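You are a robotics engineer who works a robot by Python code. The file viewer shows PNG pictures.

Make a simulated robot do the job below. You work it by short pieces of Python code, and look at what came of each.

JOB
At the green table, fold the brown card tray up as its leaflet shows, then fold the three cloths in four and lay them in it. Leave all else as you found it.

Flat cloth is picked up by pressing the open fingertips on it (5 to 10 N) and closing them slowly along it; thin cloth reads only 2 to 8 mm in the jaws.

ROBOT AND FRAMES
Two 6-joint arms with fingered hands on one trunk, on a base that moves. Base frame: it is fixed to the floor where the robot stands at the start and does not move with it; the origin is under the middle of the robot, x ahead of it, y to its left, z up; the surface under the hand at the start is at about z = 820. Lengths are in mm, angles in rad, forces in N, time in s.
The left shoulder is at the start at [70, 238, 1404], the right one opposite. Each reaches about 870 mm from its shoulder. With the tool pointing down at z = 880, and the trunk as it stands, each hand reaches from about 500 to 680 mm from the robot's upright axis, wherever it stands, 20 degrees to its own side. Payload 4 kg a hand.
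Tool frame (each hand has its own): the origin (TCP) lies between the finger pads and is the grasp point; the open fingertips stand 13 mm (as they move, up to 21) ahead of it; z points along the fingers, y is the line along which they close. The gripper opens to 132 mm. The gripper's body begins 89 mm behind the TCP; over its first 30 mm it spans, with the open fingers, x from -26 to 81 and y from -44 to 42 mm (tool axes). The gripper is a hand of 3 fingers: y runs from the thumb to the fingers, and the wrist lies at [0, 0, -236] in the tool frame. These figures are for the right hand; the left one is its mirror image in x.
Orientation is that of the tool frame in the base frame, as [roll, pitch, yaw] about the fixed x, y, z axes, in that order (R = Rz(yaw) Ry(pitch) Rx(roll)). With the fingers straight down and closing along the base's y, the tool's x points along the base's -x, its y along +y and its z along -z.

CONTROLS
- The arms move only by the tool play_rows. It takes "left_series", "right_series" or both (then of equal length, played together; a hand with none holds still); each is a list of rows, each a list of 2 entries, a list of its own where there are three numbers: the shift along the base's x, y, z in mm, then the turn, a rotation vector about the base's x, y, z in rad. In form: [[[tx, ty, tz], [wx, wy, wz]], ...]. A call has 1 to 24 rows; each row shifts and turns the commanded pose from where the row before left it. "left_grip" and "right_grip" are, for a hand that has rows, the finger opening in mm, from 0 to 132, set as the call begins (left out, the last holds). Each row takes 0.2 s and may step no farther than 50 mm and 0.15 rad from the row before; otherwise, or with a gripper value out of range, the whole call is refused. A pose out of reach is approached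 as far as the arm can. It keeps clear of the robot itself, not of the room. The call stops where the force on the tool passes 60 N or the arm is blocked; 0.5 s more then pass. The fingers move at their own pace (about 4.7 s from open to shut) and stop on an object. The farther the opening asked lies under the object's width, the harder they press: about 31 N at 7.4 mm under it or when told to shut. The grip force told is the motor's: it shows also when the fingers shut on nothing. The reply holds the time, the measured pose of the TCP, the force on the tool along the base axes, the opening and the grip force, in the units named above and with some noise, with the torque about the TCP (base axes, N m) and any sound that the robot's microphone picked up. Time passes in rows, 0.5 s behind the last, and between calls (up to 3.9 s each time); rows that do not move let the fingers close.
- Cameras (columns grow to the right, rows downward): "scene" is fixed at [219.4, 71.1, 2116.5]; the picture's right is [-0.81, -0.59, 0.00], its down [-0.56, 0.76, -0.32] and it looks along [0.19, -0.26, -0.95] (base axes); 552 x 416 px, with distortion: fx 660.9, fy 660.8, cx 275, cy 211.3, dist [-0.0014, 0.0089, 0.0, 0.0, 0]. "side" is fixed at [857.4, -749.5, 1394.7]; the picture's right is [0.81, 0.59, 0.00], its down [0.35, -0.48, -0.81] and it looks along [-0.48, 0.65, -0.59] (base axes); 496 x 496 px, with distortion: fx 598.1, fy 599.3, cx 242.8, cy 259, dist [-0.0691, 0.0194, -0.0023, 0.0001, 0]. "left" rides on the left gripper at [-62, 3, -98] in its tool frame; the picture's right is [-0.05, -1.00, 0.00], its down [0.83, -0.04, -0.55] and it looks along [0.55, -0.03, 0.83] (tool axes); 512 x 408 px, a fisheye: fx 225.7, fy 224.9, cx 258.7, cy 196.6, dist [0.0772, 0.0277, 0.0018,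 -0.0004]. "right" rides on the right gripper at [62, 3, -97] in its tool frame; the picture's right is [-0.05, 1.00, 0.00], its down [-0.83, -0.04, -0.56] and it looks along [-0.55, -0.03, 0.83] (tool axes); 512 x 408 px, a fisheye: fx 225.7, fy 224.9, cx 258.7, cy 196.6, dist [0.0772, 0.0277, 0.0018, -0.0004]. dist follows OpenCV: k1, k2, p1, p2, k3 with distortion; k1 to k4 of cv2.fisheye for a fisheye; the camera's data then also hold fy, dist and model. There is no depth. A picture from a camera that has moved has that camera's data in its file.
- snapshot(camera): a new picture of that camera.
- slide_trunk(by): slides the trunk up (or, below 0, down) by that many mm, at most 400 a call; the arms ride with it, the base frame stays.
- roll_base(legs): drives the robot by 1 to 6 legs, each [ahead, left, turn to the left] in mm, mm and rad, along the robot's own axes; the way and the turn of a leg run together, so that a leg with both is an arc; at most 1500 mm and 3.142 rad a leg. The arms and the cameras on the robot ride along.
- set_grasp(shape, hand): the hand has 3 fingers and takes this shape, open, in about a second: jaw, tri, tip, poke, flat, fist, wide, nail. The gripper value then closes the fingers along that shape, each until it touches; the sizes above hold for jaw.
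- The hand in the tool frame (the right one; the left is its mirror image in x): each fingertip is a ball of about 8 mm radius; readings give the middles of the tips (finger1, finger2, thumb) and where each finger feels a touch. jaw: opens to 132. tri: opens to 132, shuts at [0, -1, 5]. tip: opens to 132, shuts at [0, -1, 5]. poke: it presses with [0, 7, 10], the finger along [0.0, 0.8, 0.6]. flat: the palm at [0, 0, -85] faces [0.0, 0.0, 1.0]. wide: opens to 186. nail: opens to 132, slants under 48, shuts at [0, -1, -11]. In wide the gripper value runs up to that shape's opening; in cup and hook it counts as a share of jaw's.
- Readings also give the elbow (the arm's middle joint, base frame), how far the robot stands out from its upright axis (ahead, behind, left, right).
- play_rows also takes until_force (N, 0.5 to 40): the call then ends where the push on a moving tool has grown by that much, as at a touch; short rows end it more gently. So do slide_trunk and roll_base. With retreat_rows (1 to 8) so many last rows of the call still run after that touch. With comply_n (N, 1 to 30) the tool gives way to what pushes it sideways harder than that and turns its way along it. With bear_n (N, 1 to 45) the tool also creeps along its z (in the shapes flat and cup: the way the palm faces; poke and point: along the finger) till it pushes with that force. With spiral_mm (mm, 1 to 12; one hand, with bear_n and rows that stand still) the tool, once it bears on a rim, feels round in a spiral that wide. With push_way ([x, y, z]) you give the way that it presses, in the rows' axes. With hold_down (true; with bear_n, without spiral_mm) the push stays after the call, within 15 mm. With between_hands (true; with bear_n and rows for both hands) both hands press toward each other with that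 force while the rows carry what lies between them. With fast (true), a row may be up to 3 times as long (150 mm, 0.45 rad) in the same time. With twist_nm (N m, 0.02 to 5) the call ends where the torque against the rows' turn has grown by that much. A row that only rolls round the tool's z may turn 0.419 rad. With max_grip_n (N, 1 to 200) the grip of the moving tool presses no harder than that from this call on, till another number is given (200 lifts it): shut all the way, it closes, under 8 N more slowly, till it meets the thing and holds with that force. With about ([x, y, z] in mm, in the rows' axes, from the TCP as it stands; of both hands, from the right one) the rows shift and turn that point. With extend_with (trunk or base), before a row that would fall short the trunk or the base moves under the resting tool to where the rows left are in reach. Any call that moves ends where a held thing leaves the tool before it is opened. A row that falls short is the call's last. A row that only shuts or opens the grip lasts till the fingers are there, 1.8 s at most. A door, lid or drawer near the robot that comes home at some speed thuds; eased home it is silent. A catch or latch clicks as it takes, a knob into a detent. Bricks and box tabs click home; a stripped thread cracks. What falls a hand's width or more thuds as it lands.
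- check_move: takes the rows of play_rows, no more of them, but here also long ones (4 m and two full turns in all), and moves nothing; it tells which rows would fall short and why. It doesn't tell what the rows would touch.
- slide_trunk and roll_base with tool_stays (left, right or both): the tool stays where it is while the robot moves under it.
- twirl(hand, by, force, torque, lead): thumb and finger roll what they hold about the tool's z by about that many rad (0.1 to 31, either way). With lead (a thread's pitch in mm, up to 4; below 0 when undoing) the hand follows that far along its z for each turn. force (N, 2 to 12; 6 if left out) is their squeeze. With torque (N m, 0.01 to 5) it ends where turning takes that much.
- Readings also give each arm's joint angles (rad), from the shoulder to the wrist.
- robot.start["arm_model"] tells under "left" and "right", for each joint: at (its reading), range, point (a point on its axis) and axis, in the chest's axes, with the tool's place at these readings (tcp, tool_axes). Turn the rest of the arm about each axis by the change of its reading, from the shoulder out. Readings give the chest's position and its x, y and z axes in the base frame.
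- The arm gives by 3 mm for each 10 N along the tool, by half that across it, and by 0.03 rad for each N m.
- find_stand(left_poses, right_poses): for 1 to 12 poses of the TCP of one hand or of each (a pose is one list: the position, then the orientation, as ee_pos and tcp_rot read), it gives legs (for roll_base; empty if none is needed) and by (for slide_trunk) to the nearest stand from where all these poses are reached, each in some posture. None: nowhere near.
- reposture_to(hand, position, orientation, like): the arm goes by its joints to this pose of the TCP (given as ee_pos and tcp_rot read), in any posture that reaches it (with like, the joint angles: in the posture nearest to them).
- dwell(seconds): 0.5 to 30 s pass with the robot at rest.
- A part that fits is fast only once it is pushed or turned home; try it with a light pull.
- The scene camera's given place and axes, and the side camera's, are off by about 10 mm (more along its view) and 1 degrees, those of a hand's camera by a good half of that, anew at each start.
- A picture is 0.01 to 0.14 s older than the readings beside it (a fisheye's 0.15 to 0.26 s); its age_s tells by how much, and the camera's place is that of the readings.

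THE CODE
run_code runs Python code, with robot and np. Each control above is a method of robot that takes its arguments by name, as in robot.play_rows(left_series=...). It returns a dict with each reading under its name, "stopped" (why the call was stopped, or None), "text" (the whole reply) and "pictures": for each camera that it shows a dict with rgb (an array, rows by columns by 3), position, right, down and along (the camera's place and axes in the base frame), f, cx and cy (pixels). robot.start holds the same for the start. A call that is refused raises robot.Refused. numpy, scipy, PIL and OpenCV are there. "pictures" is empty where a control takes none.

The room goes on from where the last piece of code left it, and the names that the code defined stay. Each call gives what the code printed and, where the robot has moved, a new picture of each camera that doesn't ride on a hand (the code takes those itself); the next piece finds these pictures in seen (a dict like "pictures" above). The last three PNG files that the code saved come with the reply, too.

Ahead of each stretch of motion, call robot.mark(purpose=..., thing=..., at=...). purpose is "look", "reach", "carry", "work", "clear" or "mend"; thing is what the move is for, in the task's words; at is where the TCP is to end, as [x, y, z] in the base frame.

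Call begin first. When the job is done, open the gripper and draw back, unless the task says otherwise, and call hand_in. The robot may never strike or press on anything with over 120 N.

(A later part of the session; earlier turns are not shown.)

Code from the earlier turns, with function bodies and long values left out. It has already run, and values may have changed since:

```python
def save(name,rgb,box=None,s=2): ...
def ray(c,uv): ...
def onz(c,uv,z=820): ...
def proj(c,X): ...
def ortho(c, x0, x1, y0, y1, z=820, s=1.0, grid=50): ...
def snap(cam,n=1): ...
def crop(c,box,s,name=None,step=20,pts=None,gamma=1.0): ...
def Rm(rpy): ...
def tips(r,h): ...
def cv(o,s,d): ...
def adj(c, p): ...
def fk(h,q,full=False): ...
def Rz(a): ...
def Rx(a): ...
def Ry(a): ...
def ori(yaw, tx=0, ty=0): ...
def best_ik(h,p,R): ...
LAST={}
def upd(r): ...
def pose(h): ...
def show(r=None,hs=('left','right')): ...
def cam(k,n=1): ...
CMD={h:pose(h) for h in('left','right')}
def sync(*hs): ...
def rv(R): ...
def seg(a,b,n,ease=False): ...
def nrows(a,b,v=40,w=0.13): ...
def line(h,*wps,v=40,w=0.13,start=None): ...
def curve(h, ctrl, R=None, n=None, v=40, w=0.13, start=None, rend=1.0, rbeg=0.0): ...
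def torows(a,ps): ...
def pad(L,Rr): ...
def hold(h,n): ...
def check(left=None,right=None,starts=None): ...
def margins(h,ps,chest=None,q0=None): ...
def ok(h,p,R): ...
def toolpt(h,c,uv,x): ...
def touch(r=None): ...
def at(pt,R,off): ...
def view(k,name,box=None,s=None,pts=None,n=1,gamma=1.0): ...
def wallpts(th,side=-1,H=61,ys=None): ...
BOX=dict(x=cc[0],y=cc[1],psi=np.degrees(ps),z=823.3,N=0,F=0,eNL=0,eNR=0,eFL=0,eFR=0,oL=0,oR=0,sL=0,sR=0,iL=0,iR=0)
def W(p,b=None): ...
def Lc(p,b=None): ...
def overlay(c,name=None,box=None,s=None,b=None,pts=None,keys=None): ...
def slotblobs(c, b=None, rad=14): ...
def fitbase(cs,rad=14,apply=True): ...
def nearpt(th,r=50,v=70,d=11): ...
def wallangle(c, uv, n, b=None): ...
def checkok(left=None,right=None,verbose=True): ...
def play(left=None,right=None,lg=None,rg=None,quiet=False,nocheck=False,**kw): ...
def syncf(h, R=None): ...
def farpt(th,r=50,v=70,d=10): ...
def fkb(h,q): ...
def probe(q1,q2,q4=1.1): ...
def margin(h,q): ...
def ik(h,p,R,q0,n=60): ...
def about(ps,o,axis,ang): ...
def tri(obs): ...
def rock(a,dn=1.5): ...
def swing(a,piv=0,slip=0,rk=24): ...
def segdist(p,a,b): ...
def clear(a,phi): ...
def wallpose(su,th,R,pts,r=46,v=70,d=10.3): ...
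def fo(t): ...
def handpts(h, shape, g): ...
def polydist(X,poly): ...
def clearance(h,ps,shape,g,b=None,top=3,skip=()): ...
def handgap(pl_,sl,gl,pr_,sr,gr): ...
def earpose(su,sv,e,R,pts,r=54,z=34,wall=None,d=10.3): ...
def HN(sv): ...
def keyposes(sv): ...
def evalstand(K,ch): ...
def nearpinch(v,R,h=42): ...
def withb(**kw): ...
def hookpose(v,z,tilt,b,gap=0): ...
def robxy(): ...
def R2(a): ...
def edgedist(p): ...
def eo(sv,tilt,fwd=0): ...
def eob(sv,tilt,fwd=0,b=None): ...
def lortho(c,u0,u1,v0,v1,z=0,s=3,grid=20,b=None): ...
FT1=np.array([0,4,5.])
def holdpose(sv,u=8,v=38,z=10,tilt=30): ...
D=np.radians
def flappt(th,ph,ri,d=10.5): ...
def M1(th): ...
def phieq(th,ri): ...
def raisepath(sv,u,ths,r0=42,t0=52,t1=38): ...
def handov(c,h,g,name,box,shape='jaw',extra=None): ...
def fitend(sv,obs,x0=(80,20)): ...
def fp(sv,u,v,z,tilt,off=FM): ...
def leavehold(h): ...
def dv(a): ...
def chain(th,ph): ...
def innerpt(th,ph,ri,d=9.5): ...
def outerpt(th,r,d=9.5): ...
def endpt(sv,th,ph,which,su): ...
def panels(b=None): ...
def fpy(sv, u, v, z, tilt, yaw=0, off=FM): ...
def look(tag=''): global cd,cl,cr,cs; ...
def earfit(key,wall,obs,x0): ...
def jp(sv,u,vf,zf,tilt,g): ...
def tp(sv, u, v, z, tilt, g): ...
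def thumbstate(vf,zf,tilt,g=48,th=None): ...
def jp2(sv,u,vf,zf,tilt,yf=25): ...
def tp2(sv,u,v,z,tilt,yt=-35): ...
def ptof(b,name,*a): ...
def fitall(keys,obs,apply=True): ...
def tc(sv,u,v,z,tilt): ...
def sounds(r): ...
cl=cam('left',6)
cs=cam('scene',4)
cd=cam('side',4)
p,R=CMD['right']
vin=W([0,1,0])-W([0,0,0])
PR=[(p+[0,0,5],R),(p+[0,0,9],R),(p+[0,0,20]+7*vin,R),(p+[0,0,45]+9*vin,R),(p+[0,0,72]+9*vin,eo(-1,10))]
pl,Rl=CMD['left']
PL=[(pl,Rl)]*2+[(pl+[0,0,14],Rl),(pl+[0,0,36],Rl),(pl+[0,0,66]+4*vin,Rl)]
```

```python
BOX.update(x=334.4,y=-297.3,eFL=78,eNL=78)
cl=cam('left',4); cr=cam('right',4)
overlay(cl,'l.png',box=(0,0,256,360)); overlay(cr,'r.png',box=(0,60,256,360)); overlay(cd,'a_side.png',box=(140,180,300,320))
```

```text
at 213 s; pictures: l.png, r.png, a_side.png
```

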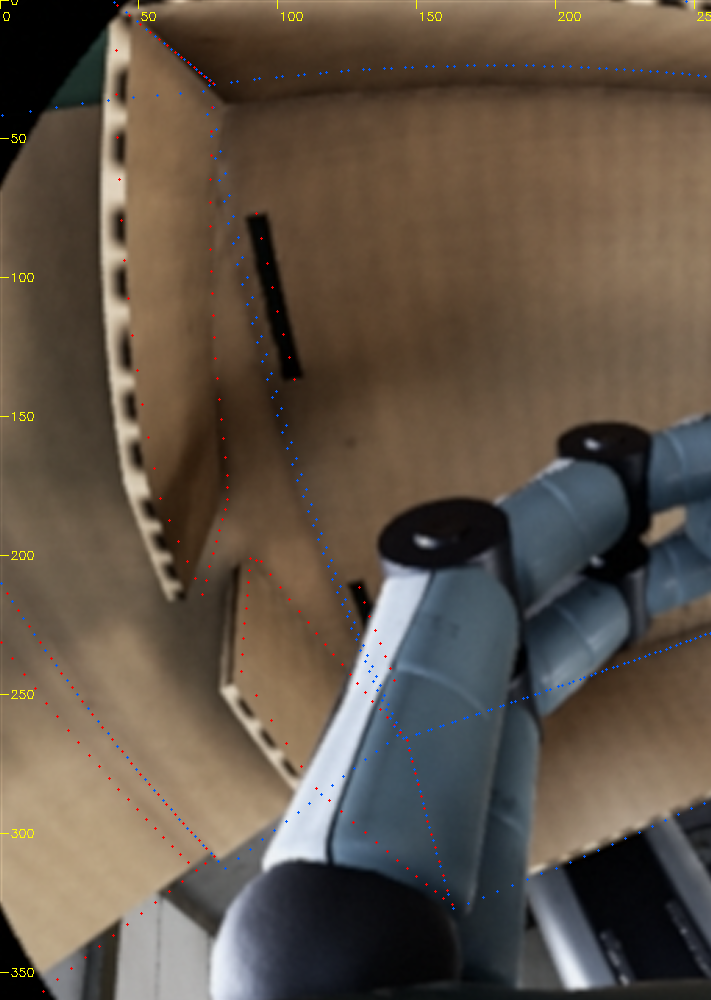

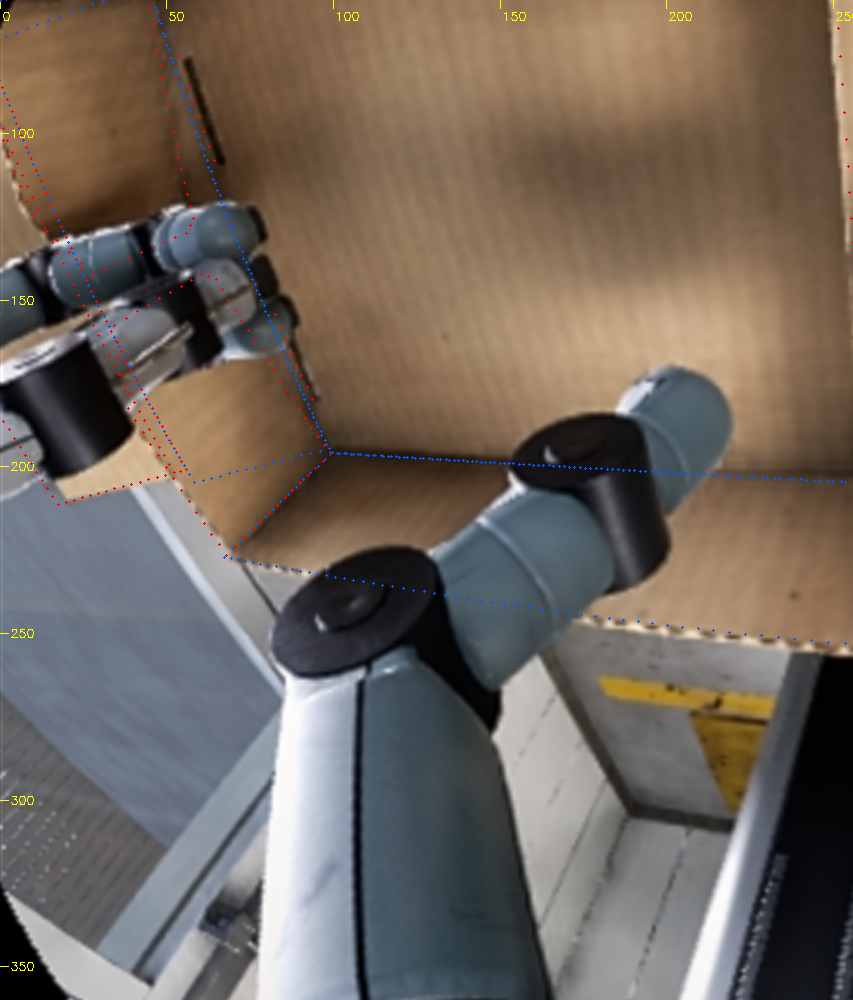

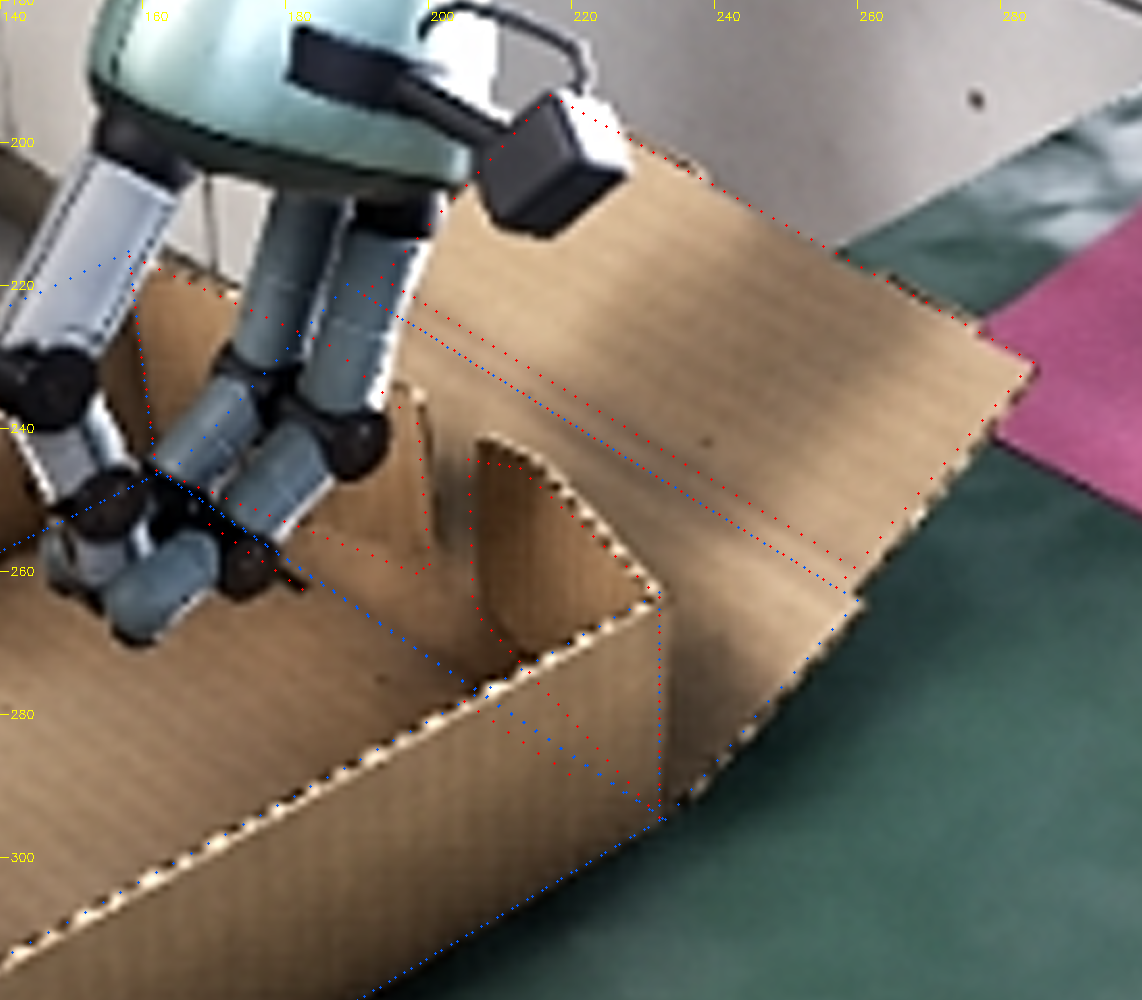

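```python
BOX.update(eFL=76,eNL=76,N=87,F=87,oL=26.8,sL=0.5,iL=0.5)
G=53; FG=np.array([0,34.5,5.])
tg=at(W([4,-27,9.5]),eo(-1,27),FT1)
PR=curve('right',[W([-10,-80,100]),W([2,-35,85]),W([4,-24,50]),tg[0]],R=tg[1],n=9)
PR=hold('right',1)+PR
def lf(u,v,z,t,yaw=0): return fpy(1,u,v,z,t,yaw,off=FG)
pre=lf(-15,258,36,60,3)
PL=curve('left',[W([0,70,135]),W([-10,190,185]),W([-15,262,140]),pre[0]+[0,0,0]],R=pre[1],n=11)
und=lf(-15,221,33,60,3)
PL+=[lf(-15,240,31,60,3),und]
for i in range(len(PL)):
    pr_=PR[min(i,len(PR)-1)]; g=min(G,5.6*(i+1)); gr=max(0,40-5.6*(i+1))
    print(i,np.round(Lc(PL[i][0])),clearance('left',PL[i],'jaw',g,top=2,skip=('base',)),clearance('right',pr_,'jaw',gr,top=2,skip=('base',)),handgap(PL[i],'jaw',g,pr_,'jaw',gr)[0])
print(margins('right',PR)[0],margins('left',PL)[0])
def raise2(ths,r0=36,t0=60,t1=72,u0=-15,u1=-20):
    out=[]
    for k,th in enumerate(ths):
        f=(th-ths[0])/(ths[-1]-ths[0]); tilt=t0+(t1-t0)*f; ph=1+24*min(1,f*1.3)
        ri=r0-8*D(th+ph-27+(tilt-t0)); v,z=innerpt(th,ph,ri)
        out.append((u0+(u1-u0)*f,round(v,1),round(z,1),round(tilt,1),round(3+4*f,1)))
    return out
RA=raise2(np.linspace(27,86,7)); print(RA)
HOL=[(-21,123,80,77,7.5),(-22,127,68,80,8),(-22,130,58,80,8)]
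FOL=[(-21,131,57,73,7),(-20,132.5,58,66,6),(-19,134,58,58.5,5),(-18,135,57,51,4),(-17,136,54,43.5,2),(-16,137,50,36.5,1),(-15,138,45,30,0),(-14,139,39,24.5,0),(-14,140,32,20,0),(-14,142,26,15.5,0)]
for f in HOL+FOL: print(f,thumbstate(f[1],f[2],f[3],G,th=87))
print(margins('left',[und]+[lf(*f) for f in RA+HOL+FOL])[0])
```

```text
0 [ 4. 53. 84.] [(40.8, 'eFL', 'f1p0'), (44.0, 'eNL', 'f2p0')] [(15.6, 'oR', 'f1d0'), (15.6, 'sR', 'f1d0')] 101.1
1 [  2.  71. 104.] [(42.1, 'eFL', 'f1m0'), (43.4, 'eNL', 'f2m0')] [(8.0, 'oR', 'f1d0'), (8.0, 'sR', 'f1d0')] 104.1
2 [ -1.  92. 120.] [(46.8, 'eNL', 'f2m0'), (47.5, 'eFL', 'f1m0')] [(10.5, 'iR', 'f1d0'), (10.5, 'sR', 'f1d0')] 112.4
3 [ -3. 115. 132.] [(51.3, 'eNL', 'f2d0'), (53.6, 'eFL', 'f1d0')] [(19.1, 'iR', 'f1d2'), (19.1, 'sR', 'f1d2')] 122.8
4 [ -5. 140. 141.] [(60.3, 'eNL', 'f2d0'), (63.8, 'eFL', 'f1d0')] [(23.0, 'iR', 'f1m0'), (23.0, 'sR', 'f1m0')] 137.0
5 [ -8. 166. 146.] [(66.2, 'iL', 'f1m0'), (74.0, 'eNL', 'f2d0')] [(28.6, 'iR', 'f1m1'), (28.6, 'sR', 'f1m1')] 156.4
6 [-10. 192. 145.] [(55.2, 'iL', 'f2m0'), (84.7, 'sL', 'f2d0')] [(29.7, 'iR', 'f1p0'), (29.7, 'sR', 'f1p0')] 180.1
7 [-12. 218. 137.] [(41.3, 'iL', 'f2d0'), (85.1, 'sL', 'f2d0')] [(27.2, 'iR', 'f1p1'), (27.2, 'sR', 'f1p1')] 202.2
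8 [-13. 237. 119.] [(25.1, 'iL', 'f2d0'), (83.2, 'sL', 'f2d0')] [(18.6, 'table', 'f1d0'), (21.4, 'iR', 'f1p3')] 219.9
9 [-14. 247.  95.] [(15.8, 'iL', 'f2d0'), (58.4, 'table', 'f2d0')] [(3.0, 'table', 'f1d0'), (11.8, 'iR', 'f2p4')] 229.2
10 [-14. 245.  68.] [(22.2, 'iL', 'f2d0'), (31.3, 'table', 'f1d0')] [(3.0, 'table', 'f1d0'), (11.8, 'iR', 'f2p4')] 224.3
11 [-14. 227.  63.] [(17.0, 'iL', 'f2d0'), (26.3, 'table', 'f1d0')] [(3.0, 'table', 'f1d0'), (11.8, 'iR', 'f2p4')] 205.6
12 [-14. 208.  65.] [(6.4, 'iL', 'f2d0'), (28.3, 'table', 'f1d0')] [(3.0, 'table', 'f1d0'), (11.8, 'iR', 'f2p4')] 187.6
[0.02, 0.01, -0.0, -0.01, -0.01, -0.01, -0.01, 0.01, 0.02, 0.05] [0.15, 0.2, 0.26, 0.26, 0.26, 0.26, 0.28, 0.29, 0.31, 0.34, 0.28, 0.33, 0.4]
[(np.float64(-15.0), np.float64(216.8), np.float64(38.8), np.float64(60.0), np.float64(3.0)), (np.float64(-15.833333333333334), np.float64(205.1), np.float64(56.6), np.float64(62.0), np.float64(3.7)), (np.float64(-16.666666666666668), np.float64(190.4), np.float64(71.2), np.float64(64.0), np.float64(4.3)), (np.float64(-17.5), np.float64(173.6), np.float64(82.0), np.float64(66.0), np.float64(5.0)), (np.float64(-18.333333333333336), np.float64(155.7), np.float64(89.0), np.float64(68.0), np.float64(5.7)), (np.float64(-19.166666666666668), np.float64(138.4), np.float64(92.3), np.float64(70.0), np.float64(6.3)), (np.float64(-20.0), np.float64(122.6), np.float64(92.8), np.float64(72.0), np.float64(7.0))]
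(-21, 123, 80, 77, 7.5) (87, np.float64(18.8), 'dir', 106, 'r', 80.0, array([108.3, 147.9]))
(-22, 127, 68, 80, 8) (87, np.float64(15.4), 'dir', 102, 'r', 67.8, array([115.9, 136.6]))
(-22, 130, 58, 80, 8) (87, np.float64(14.6), 'dir', 102, 'r', 57.5, array([118.9, 126.6]))
(-21, 131, 57, 73, 7) (87, np.float64(22.1), 'dir', 109, 'r', 55.3, array([111.6, 123.8]))
(-20, 132.5, 58, 66, 6) (87, np.float64(28.8), 'dir', 116, 'r', 54.9, array([105.1, 121.9]))
(-19, 134, 58, 58.5, 5) (87, np.float64(36.6), 'dir', 124, 'r', 53.2, array([ 98.5, 117.8]))
(-18, 135, 57, 51, 4) (87, np.float64(45.9), 'dir', 133, 'r', 50.7, array([ 92. , 111.6]))
(-17, 136, 54, 43.5, 2) (87, np.float64(57.8), 'dir', 145, 'r', 46.8, array([ 86.3, 102.6]))
(-16, 137, 50, 36.5, 1) (87, np.float64(71.5), 'dir', 158, 'r', 43.2, array([81.7, 92.1]))
(-15, 138, 45, 30, 0) (87, np.float64(87.1), 'dir', 174, 'r', 40.6, array([78.3, 80.6]))
(-14, 139, 39, 24.5, 0) (87, np.float64(103.1), 'dir', 190, 'r', 39.9, array([76.2, 68.7]))
(-14, 140, 32, 20, 0) (87, np.float64(118.1), 'dir', 205, 'r', 41.5, array([75. , 56.7]))
(-14, 142, 26, 15.5, 0) (87, np.float64(130.6), 'dir', 218, 'r', 44.5, array([75.3, 45.5]))
[0.4, 0.4, 0.4, 0.4, 0.42, 0.44, 0.45, 0.42, 0.43, 0.44, 0.44, 0.43, 0.42, 0.39, 0.36, 0.32, 0.27, 0.22, 0.18, 0.14, 0.11]
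at 213 s; pictures: none, as the robot has not moved
```

```python
tg=at(W([4,-28,9.5]),eo(-1,27.5),FT1)
PR=curve('right',[W([-10,-84,100]),W([2,-40,88]),W([4,-24,50]),tg[0]],R=tg[1],n=10,rend=0.45)
print(margins('right',PR)[0],[clearance('right',p,'jaw',max(0,40-5.6*(i+1)),top=1,skip=('base',))[0][0] for i,p in enumerate(PR)])
robot.mark(purpose='reach',thing='left end wall of the brown card tray (right hand takes over holding the floor)',at=[float(x) for x in PL[-1][0]])
r=play(left=PL,right=PR,lg=G,rg=0)
robot.mark(purpose='work',thing='brown card tray (hold its floor down)',at=[float(x) for x in tg[0]-[0,0,3]])
r=play(right=hold('right',4),bear_n=20,push_way=[0,0,-1],hold_down=True)
look()
print(np.round([Lc(t) for t in tips(LAST,'left')],1))
overlay(cs,'a_scene.png',box=(180,140,425,385)); overlay(cd,'a_side.png',box=(0,160,340,400))
```

```text
[0.03, 0.04, 0.05, 0.06, 0.06, 0.04, 0.04, 0.04, 0.04, 0.05] [8.1, 7.2, 13.7, 15.3, 19.5, 21.5, 22.6, 21.5, 16.7, 3.0]
t 216.8 stopped: None
  left [359.  -90.5 888.8] [-2.096  0.004  3.012] F [-0.2 -0.6 -0.3] T [-0.02 -0.01 -0.01] gap 54.0 0.0
  right [ 333.4 -323.7  838.8] [-2.658  0.002 -0.185] F [0.1 0.2 0.1] T [-0.05  0.03  0.  ] gap 0.0 2.8
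  > left joints allow a turn about the tool's z of: [4.189, -1.571]
  > right joints allow a turn about the tool's z of: [1.396, -4.538]
t 218.1 stopped: None
  right [ 334.4 -326.1  833.1] [-2.657 -0.003 -0.187] F [-4.8 -3.9 17.8] T [-0.09  0.1   0.03] gap 0.0 2.5
  > right_touch: [[10.0, 2.0, 7.3], [-11.0, 3.7, 7.8], -]
  > right joints allow a turn about the tool's z of: [1.396, -4.538]
[[ -4.5 220.8  34.7]
 [-28.8 219.5  33.6]
 [-14.  186.6  94.7]]
at 218 s; pictures: scene, side, a_scene.png, a_side.png
```

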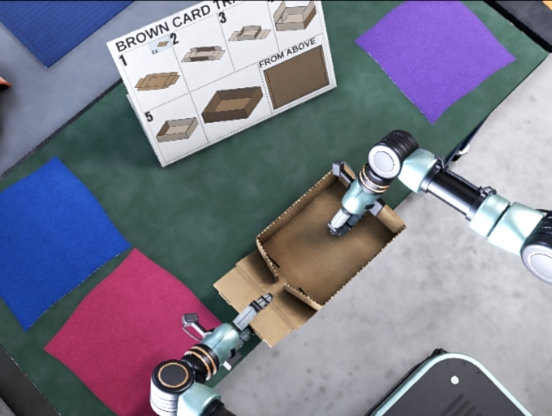

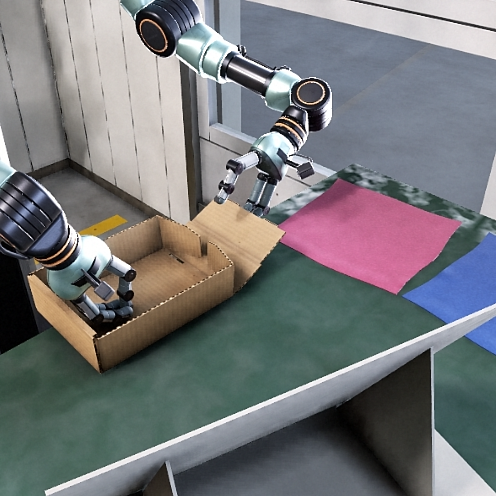

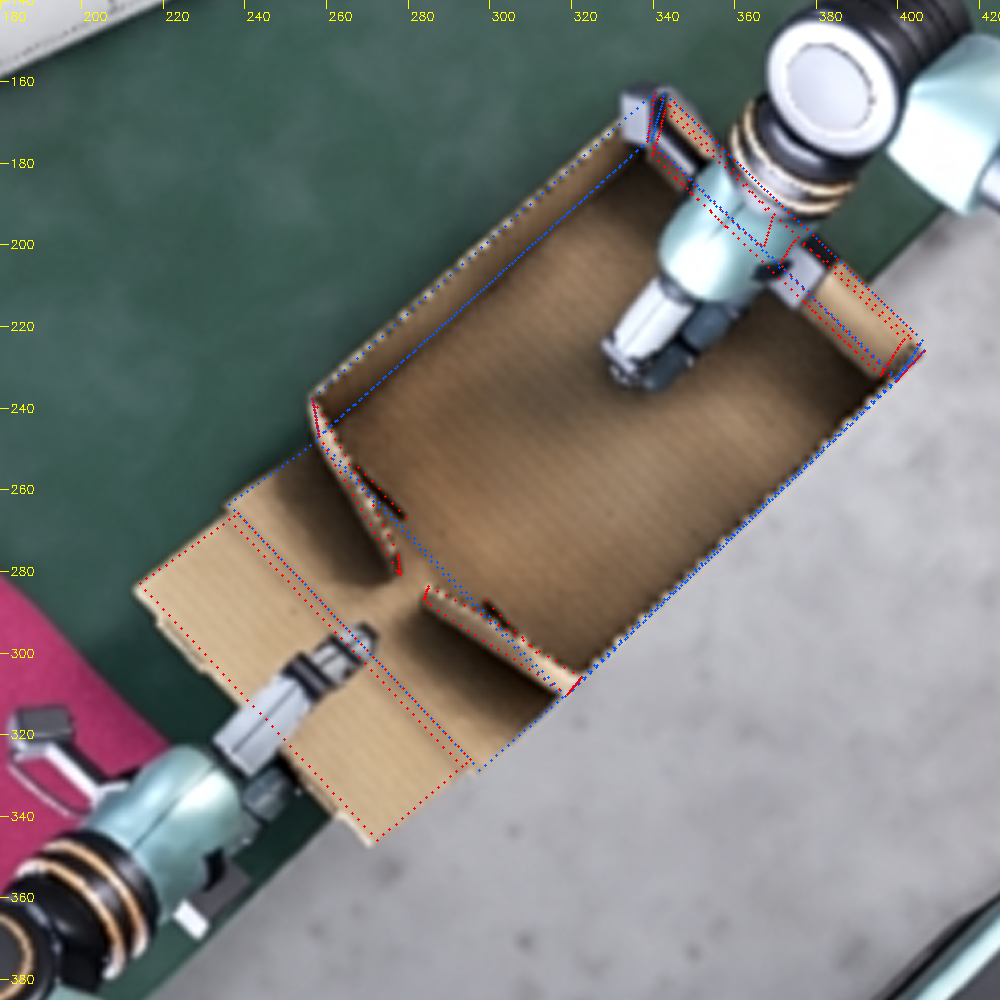

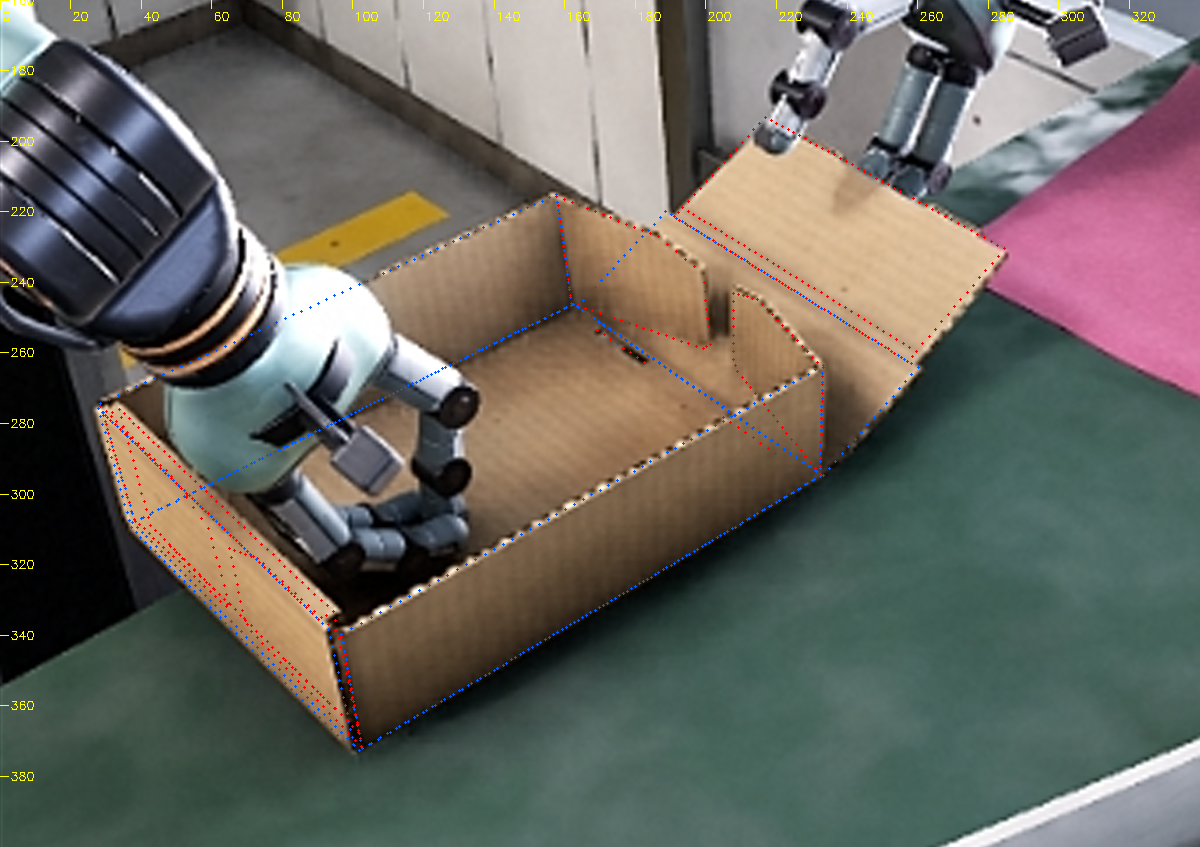

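```python
P=[lf(*f) for f in RA]
robot.mark(purpose='work',thing='left end wall of the brown card tray (fold up)',at=[float(x) for x in P[-1][0]])
r=play(left=P[:4])
look()
print(np.round([Lc(t) for t in tips(LAST,'left')],1))
BOX.update(oL=56,sL=16,iL=0,eFL=86,eNL=86)
overlay(cd,'a_side.png',box=(130,130,320,320)); overlay(cr,'r.png',box=(0,0,256,340))
```

```text
t 220.1 stopped: None
  left [ 348.2 -132.8  939.2] [-1.995  0.     3.044] F [-0.2 -0.1 -0.4] T [-0.03  0.   -0.03] gap 54.0 0.2
  > left_touch: [-, [11.9, 27.3, 8.7], -]
  > right_touch: [[9.0, 0.4, 5.9], [-11.9, 3.7, 6.5], -]
  > left joints allow a turn about the tool's z of: [4.363, -1.396]
[[ -6.2 174.6  82.7]
 [-30.1 173.1  83.1]
 [-14.9 146.5 145.9]]
at 220 s; pictures: scene, side, a_side.png, r.png
```

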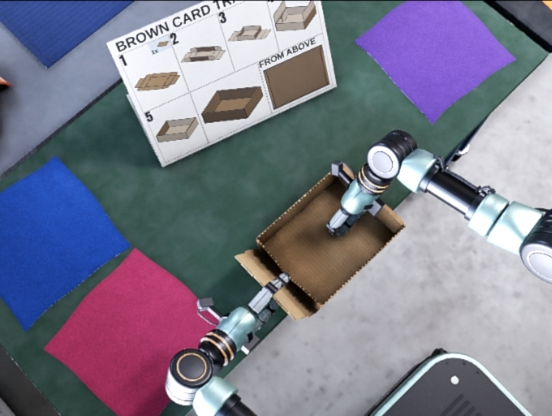

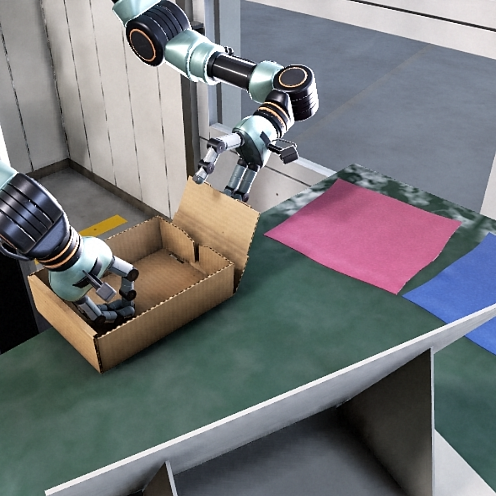

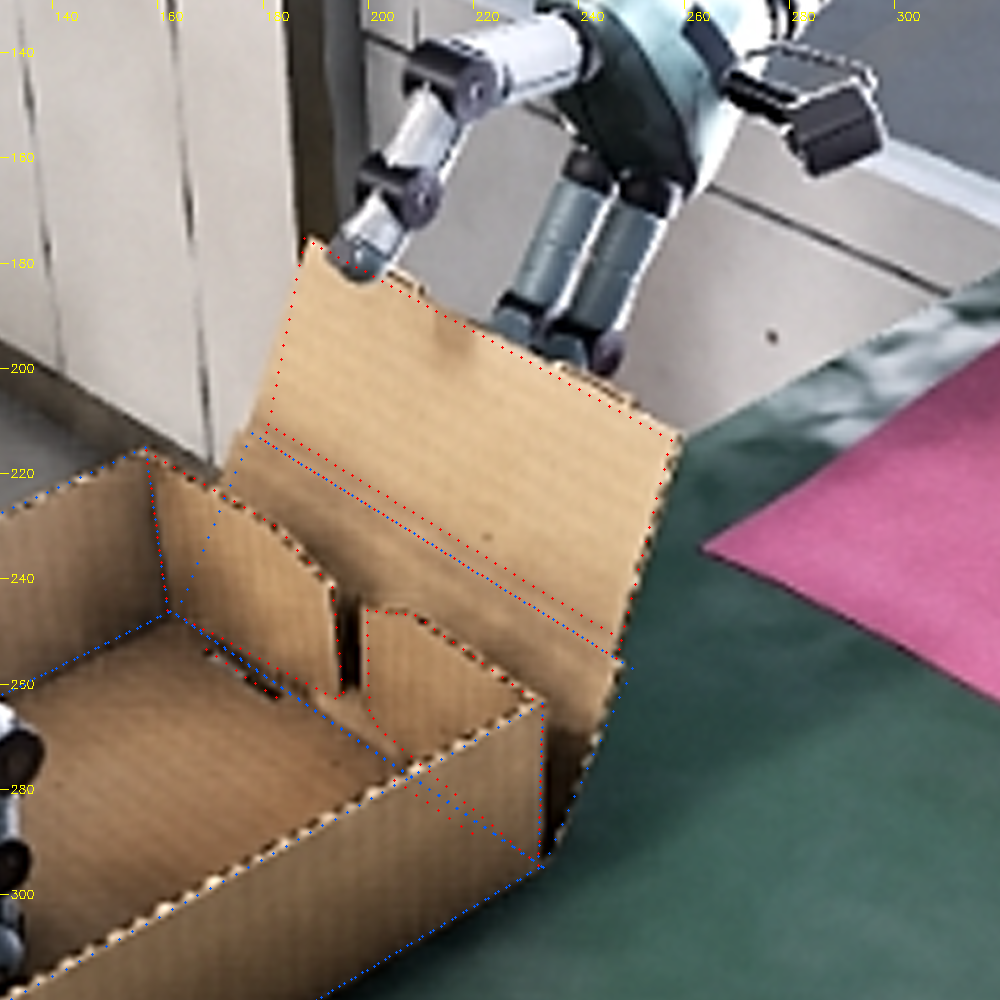

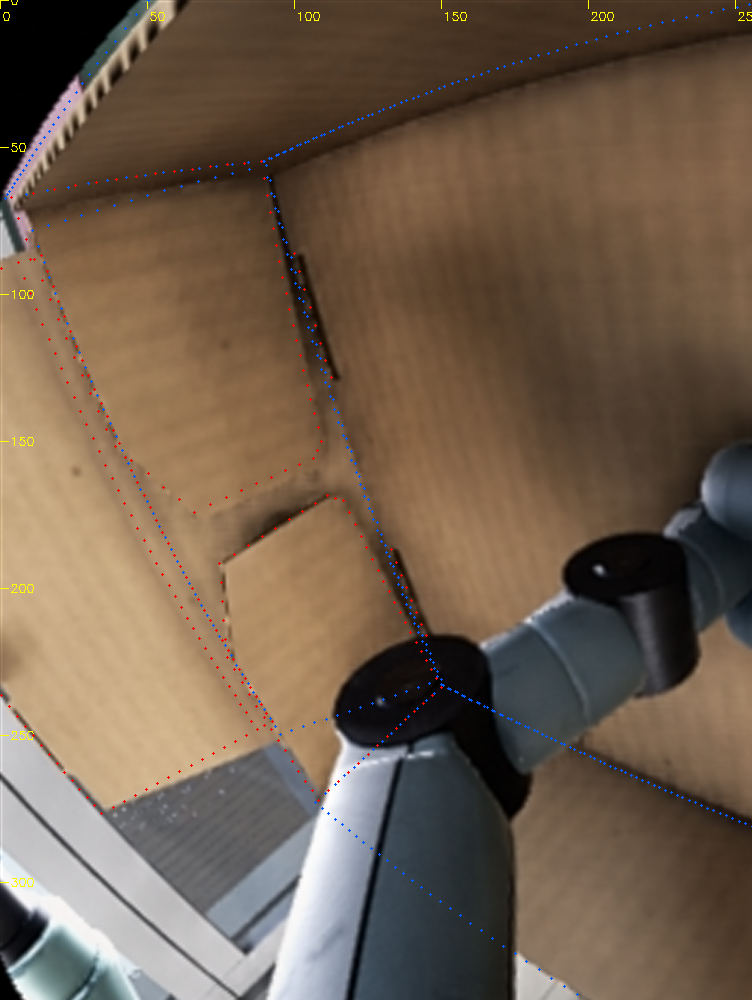

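```python
RB=[(-18,155.7,89,71,5.5),(-19,138.4,92,76,6.5),(-20,122,91,81,7.5),(-21,121,81,85,8),(-22,126,69,88,8),(-22,127.5,59,88,8),(-22,128,52,86,8)]
P=[lf(*f) for f in RB]
print(margins('left',P)[0],[clearance('left',p,'jaw',G,top=1,skip=('oL','sL','iL','eNL','eFL'))[0] for p in P[-2:]], np.round(Lc(P[-1][0]-236*P[-1][1][:,2])))
r=play(left=P)
look()
print(LAST['left_fingertips'],np.round([Lc(t) for t in tips(LAST,'left')],1))
BOX.update(oL=89,sL=4,iL=0,eFL=90,eNL=90)
overlay(cd,'a_side.png',box=(130,130,320,320)); overlay(cs,'a_scene.png',box=(180,200,360,380)); save('l.png',cl['rgb'])
```

```text
[0.43, 0.46, 0.44, 0.44, 0.27, 0.13, 0.15] [(38.4, 'table', 'f1p0'), (33.3, 'table', 'f1p0')] [-55. 364. 103.]
t 222.0 stopped: None
  left [ 337.1 -162.2  912.5] [-1.634  0.003  3.094] F [-0.1  5.8  5.9] T [ 0.06  0.1  -0.16] gap 51.4 0.1
  > left_touch: [-, [16.4, 26.9, 12.4], -]
  > right_touch: [[9.1, 1.1, 5.4], [-12.3, 3.3, 5.9], -]
  > left joints allow a turn about the tool's z of: [4.014, -1.92]
[[-12.1, 33.8, 5.1], [12.2, 28.2, 3.8], [-0.6, -34.7, 3.9]] [[-10.1 132.   55.2]
 [-34.3 129.5  60.8]
 [-21.2 127.3 123.6]]
at 222 s; pictures: scene, side, a_side.png, a_scene.png, l.png
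```

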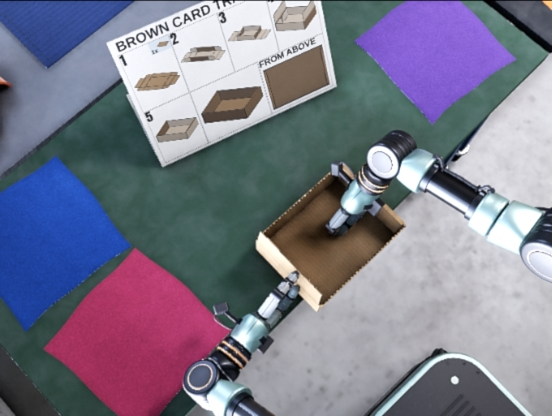

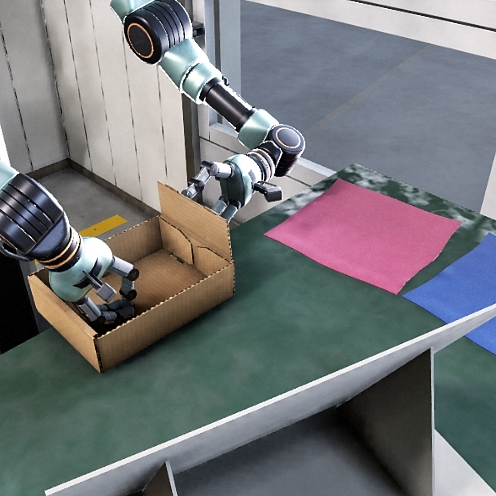

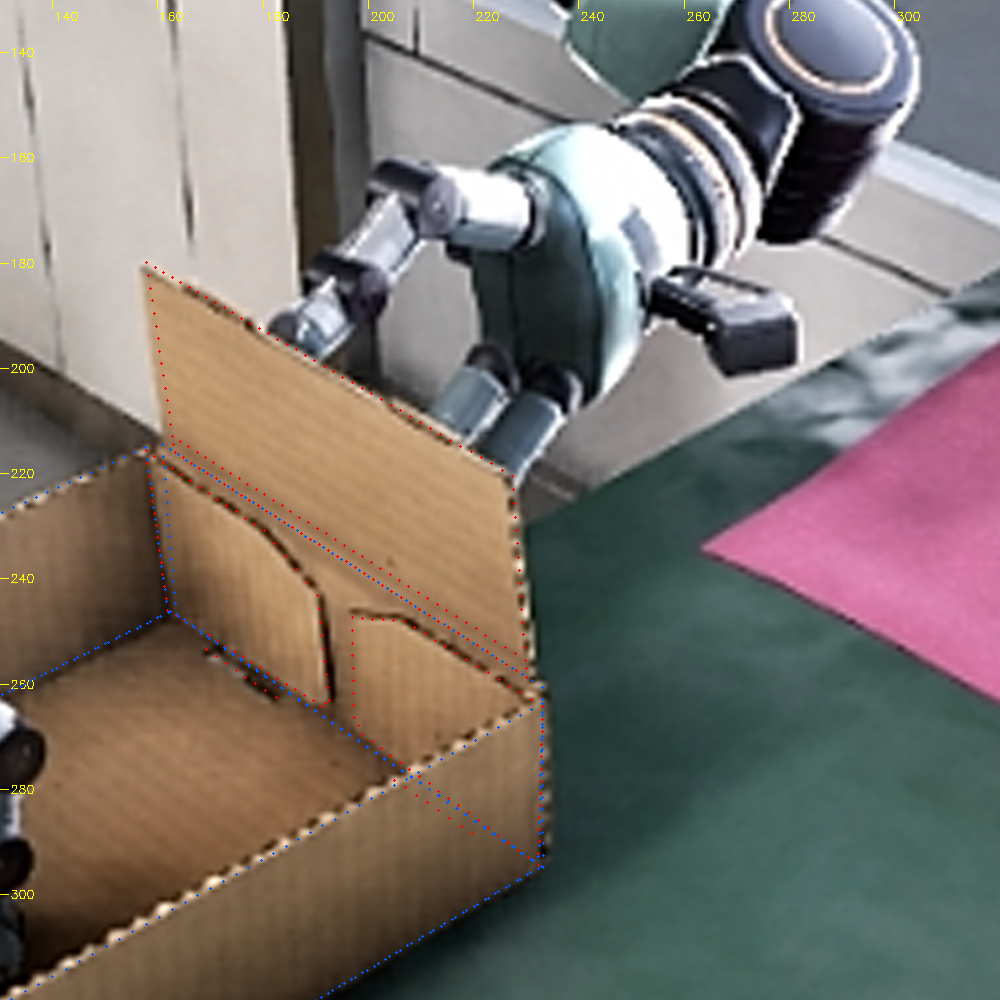

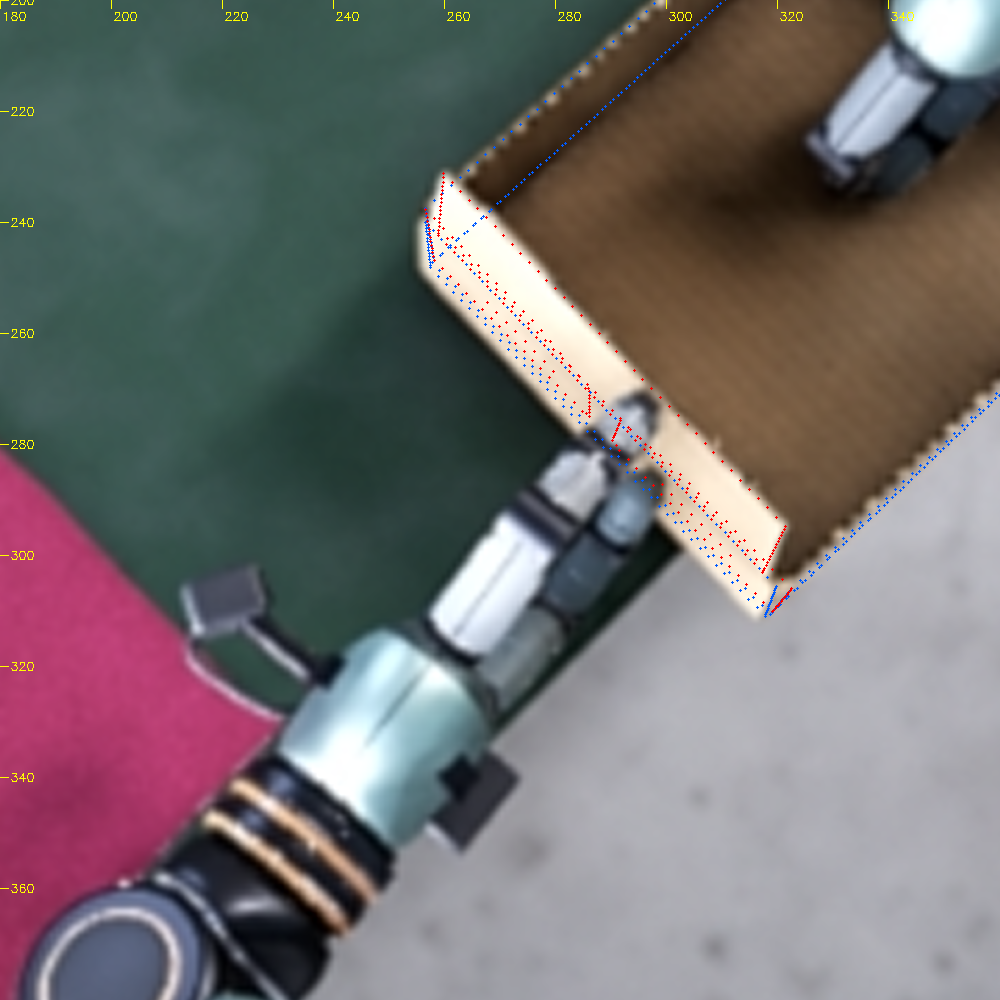

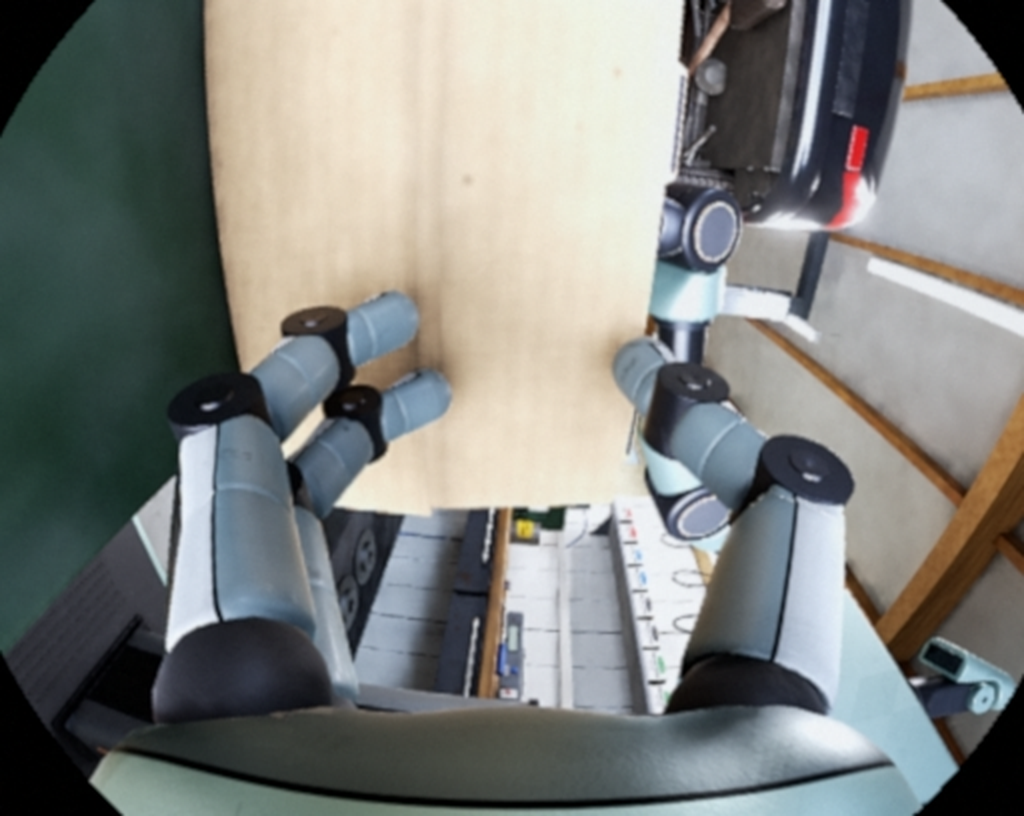

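```python
FOL=[(-21,131,53,79,7.5),(-21,132.5,54,72,7),(-20,134,55,65,6),(-19,135,55.5,58,5),(-18,136,55,51,4),(-17,137,53,44,2.5),(-16,138,50,37,1),(-15,139,45,30,0),(-14,140,38,24.5,0)]
for f in FOL: print(f,thumbstate(f[1],f[2],f[3],G,th=87))
P=[lf(*f) for f in FOL]
robot.mark(purpose='work',thing='left inner wall of the brown card tray (fold over)',at=[float(x) for x in P[-1][0]])
r=play(left=P)
look()
print(LAST['left_fingertips'],np.round([Lc(t) for t in tips(LAST,'left')],1))
BOX.update(oL=85,sL=85,iL=18,eFL=90,eNL=90)
overlay(cd,'a_side.png',box=(130,130,320,320)); overlay(cs,'a_scene.png',box=(200,180,380,360)); overlay(cr,'r.png',box=(0,0,256,340))
```

```text
(-21, 131, 53, 79, 7.5) (87, np.float64(15.9), 'dir', 103, 'r', 52.2, array([118.7, 121.4]))
(-21, 132.5, 54, 72, 7) (87, np.float64(23.0), 'dir', 110, 'r', 51.9, array([112. , 120.4]))
(-20, 134, 55, 65, 6) (87, np.float64(30.0), 'dir', 117, 'r', 51.4, array([105.5, 118.4]))
(-19, 135, 55.5, 58, 5) (87, np.float64(37.8), 'dir', 125, 'r', 50.4, array([ 99., 115.]))
(-18, 136, 55, 51, 4) (87, np.float64(46.6), 'dir', 134, 'r', 48.4, array([ 93. , 109.6]))
(-17, 137, 53, 44, 2.5) (87, np.float64(57.3), 'dir', 144, 'r', 45.4, array([ 87.7, 102. ]))
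(-16, 138, 50, 37, 1) (87, np.float64(70.2), 'dir', 157, 'r', 42.3, array([83.1, 92.6]))
(-15, 139, 45, 30, 0) (87, np.float64(86.9), 'dir', 174, 'r', 39.7, array([79.3, 80.6]))
(-14, 140, 38, 24.5, 0) (87, np.float64(104.7), 'dir', 192, 'r', 38.8, array([77.2, 67.7]))
t 224.3 stopped: None
  left [ 340.7 -186.8  882.2] [-2.717  0.     2.955] F [-1.2 -0.9  2.8] T [-0.05  0.01 -0.06] gap 53.2 0.1
  > left_touch: [-, -, [0.5, -31.9, 11.3]]
  > right_touch: [[10.5, 0.6, 6.6], [-11.9, 3.0, 5.9], -]
  > left joints allow a turn about the tool's z of: [4.538, -1.222]
[[-12.1, 33.8, 5.1], [11.4, 35.0, 5.4], [-0.6, -34.7, 3.9]] [[ -2.4 138.4  40.3]
 [-25.9 139.4  39.6]
 [-13.8  76.5  69.6]]
at 225 s; pictures: scene, side, a_side.png, a_scene.png, r.png
```

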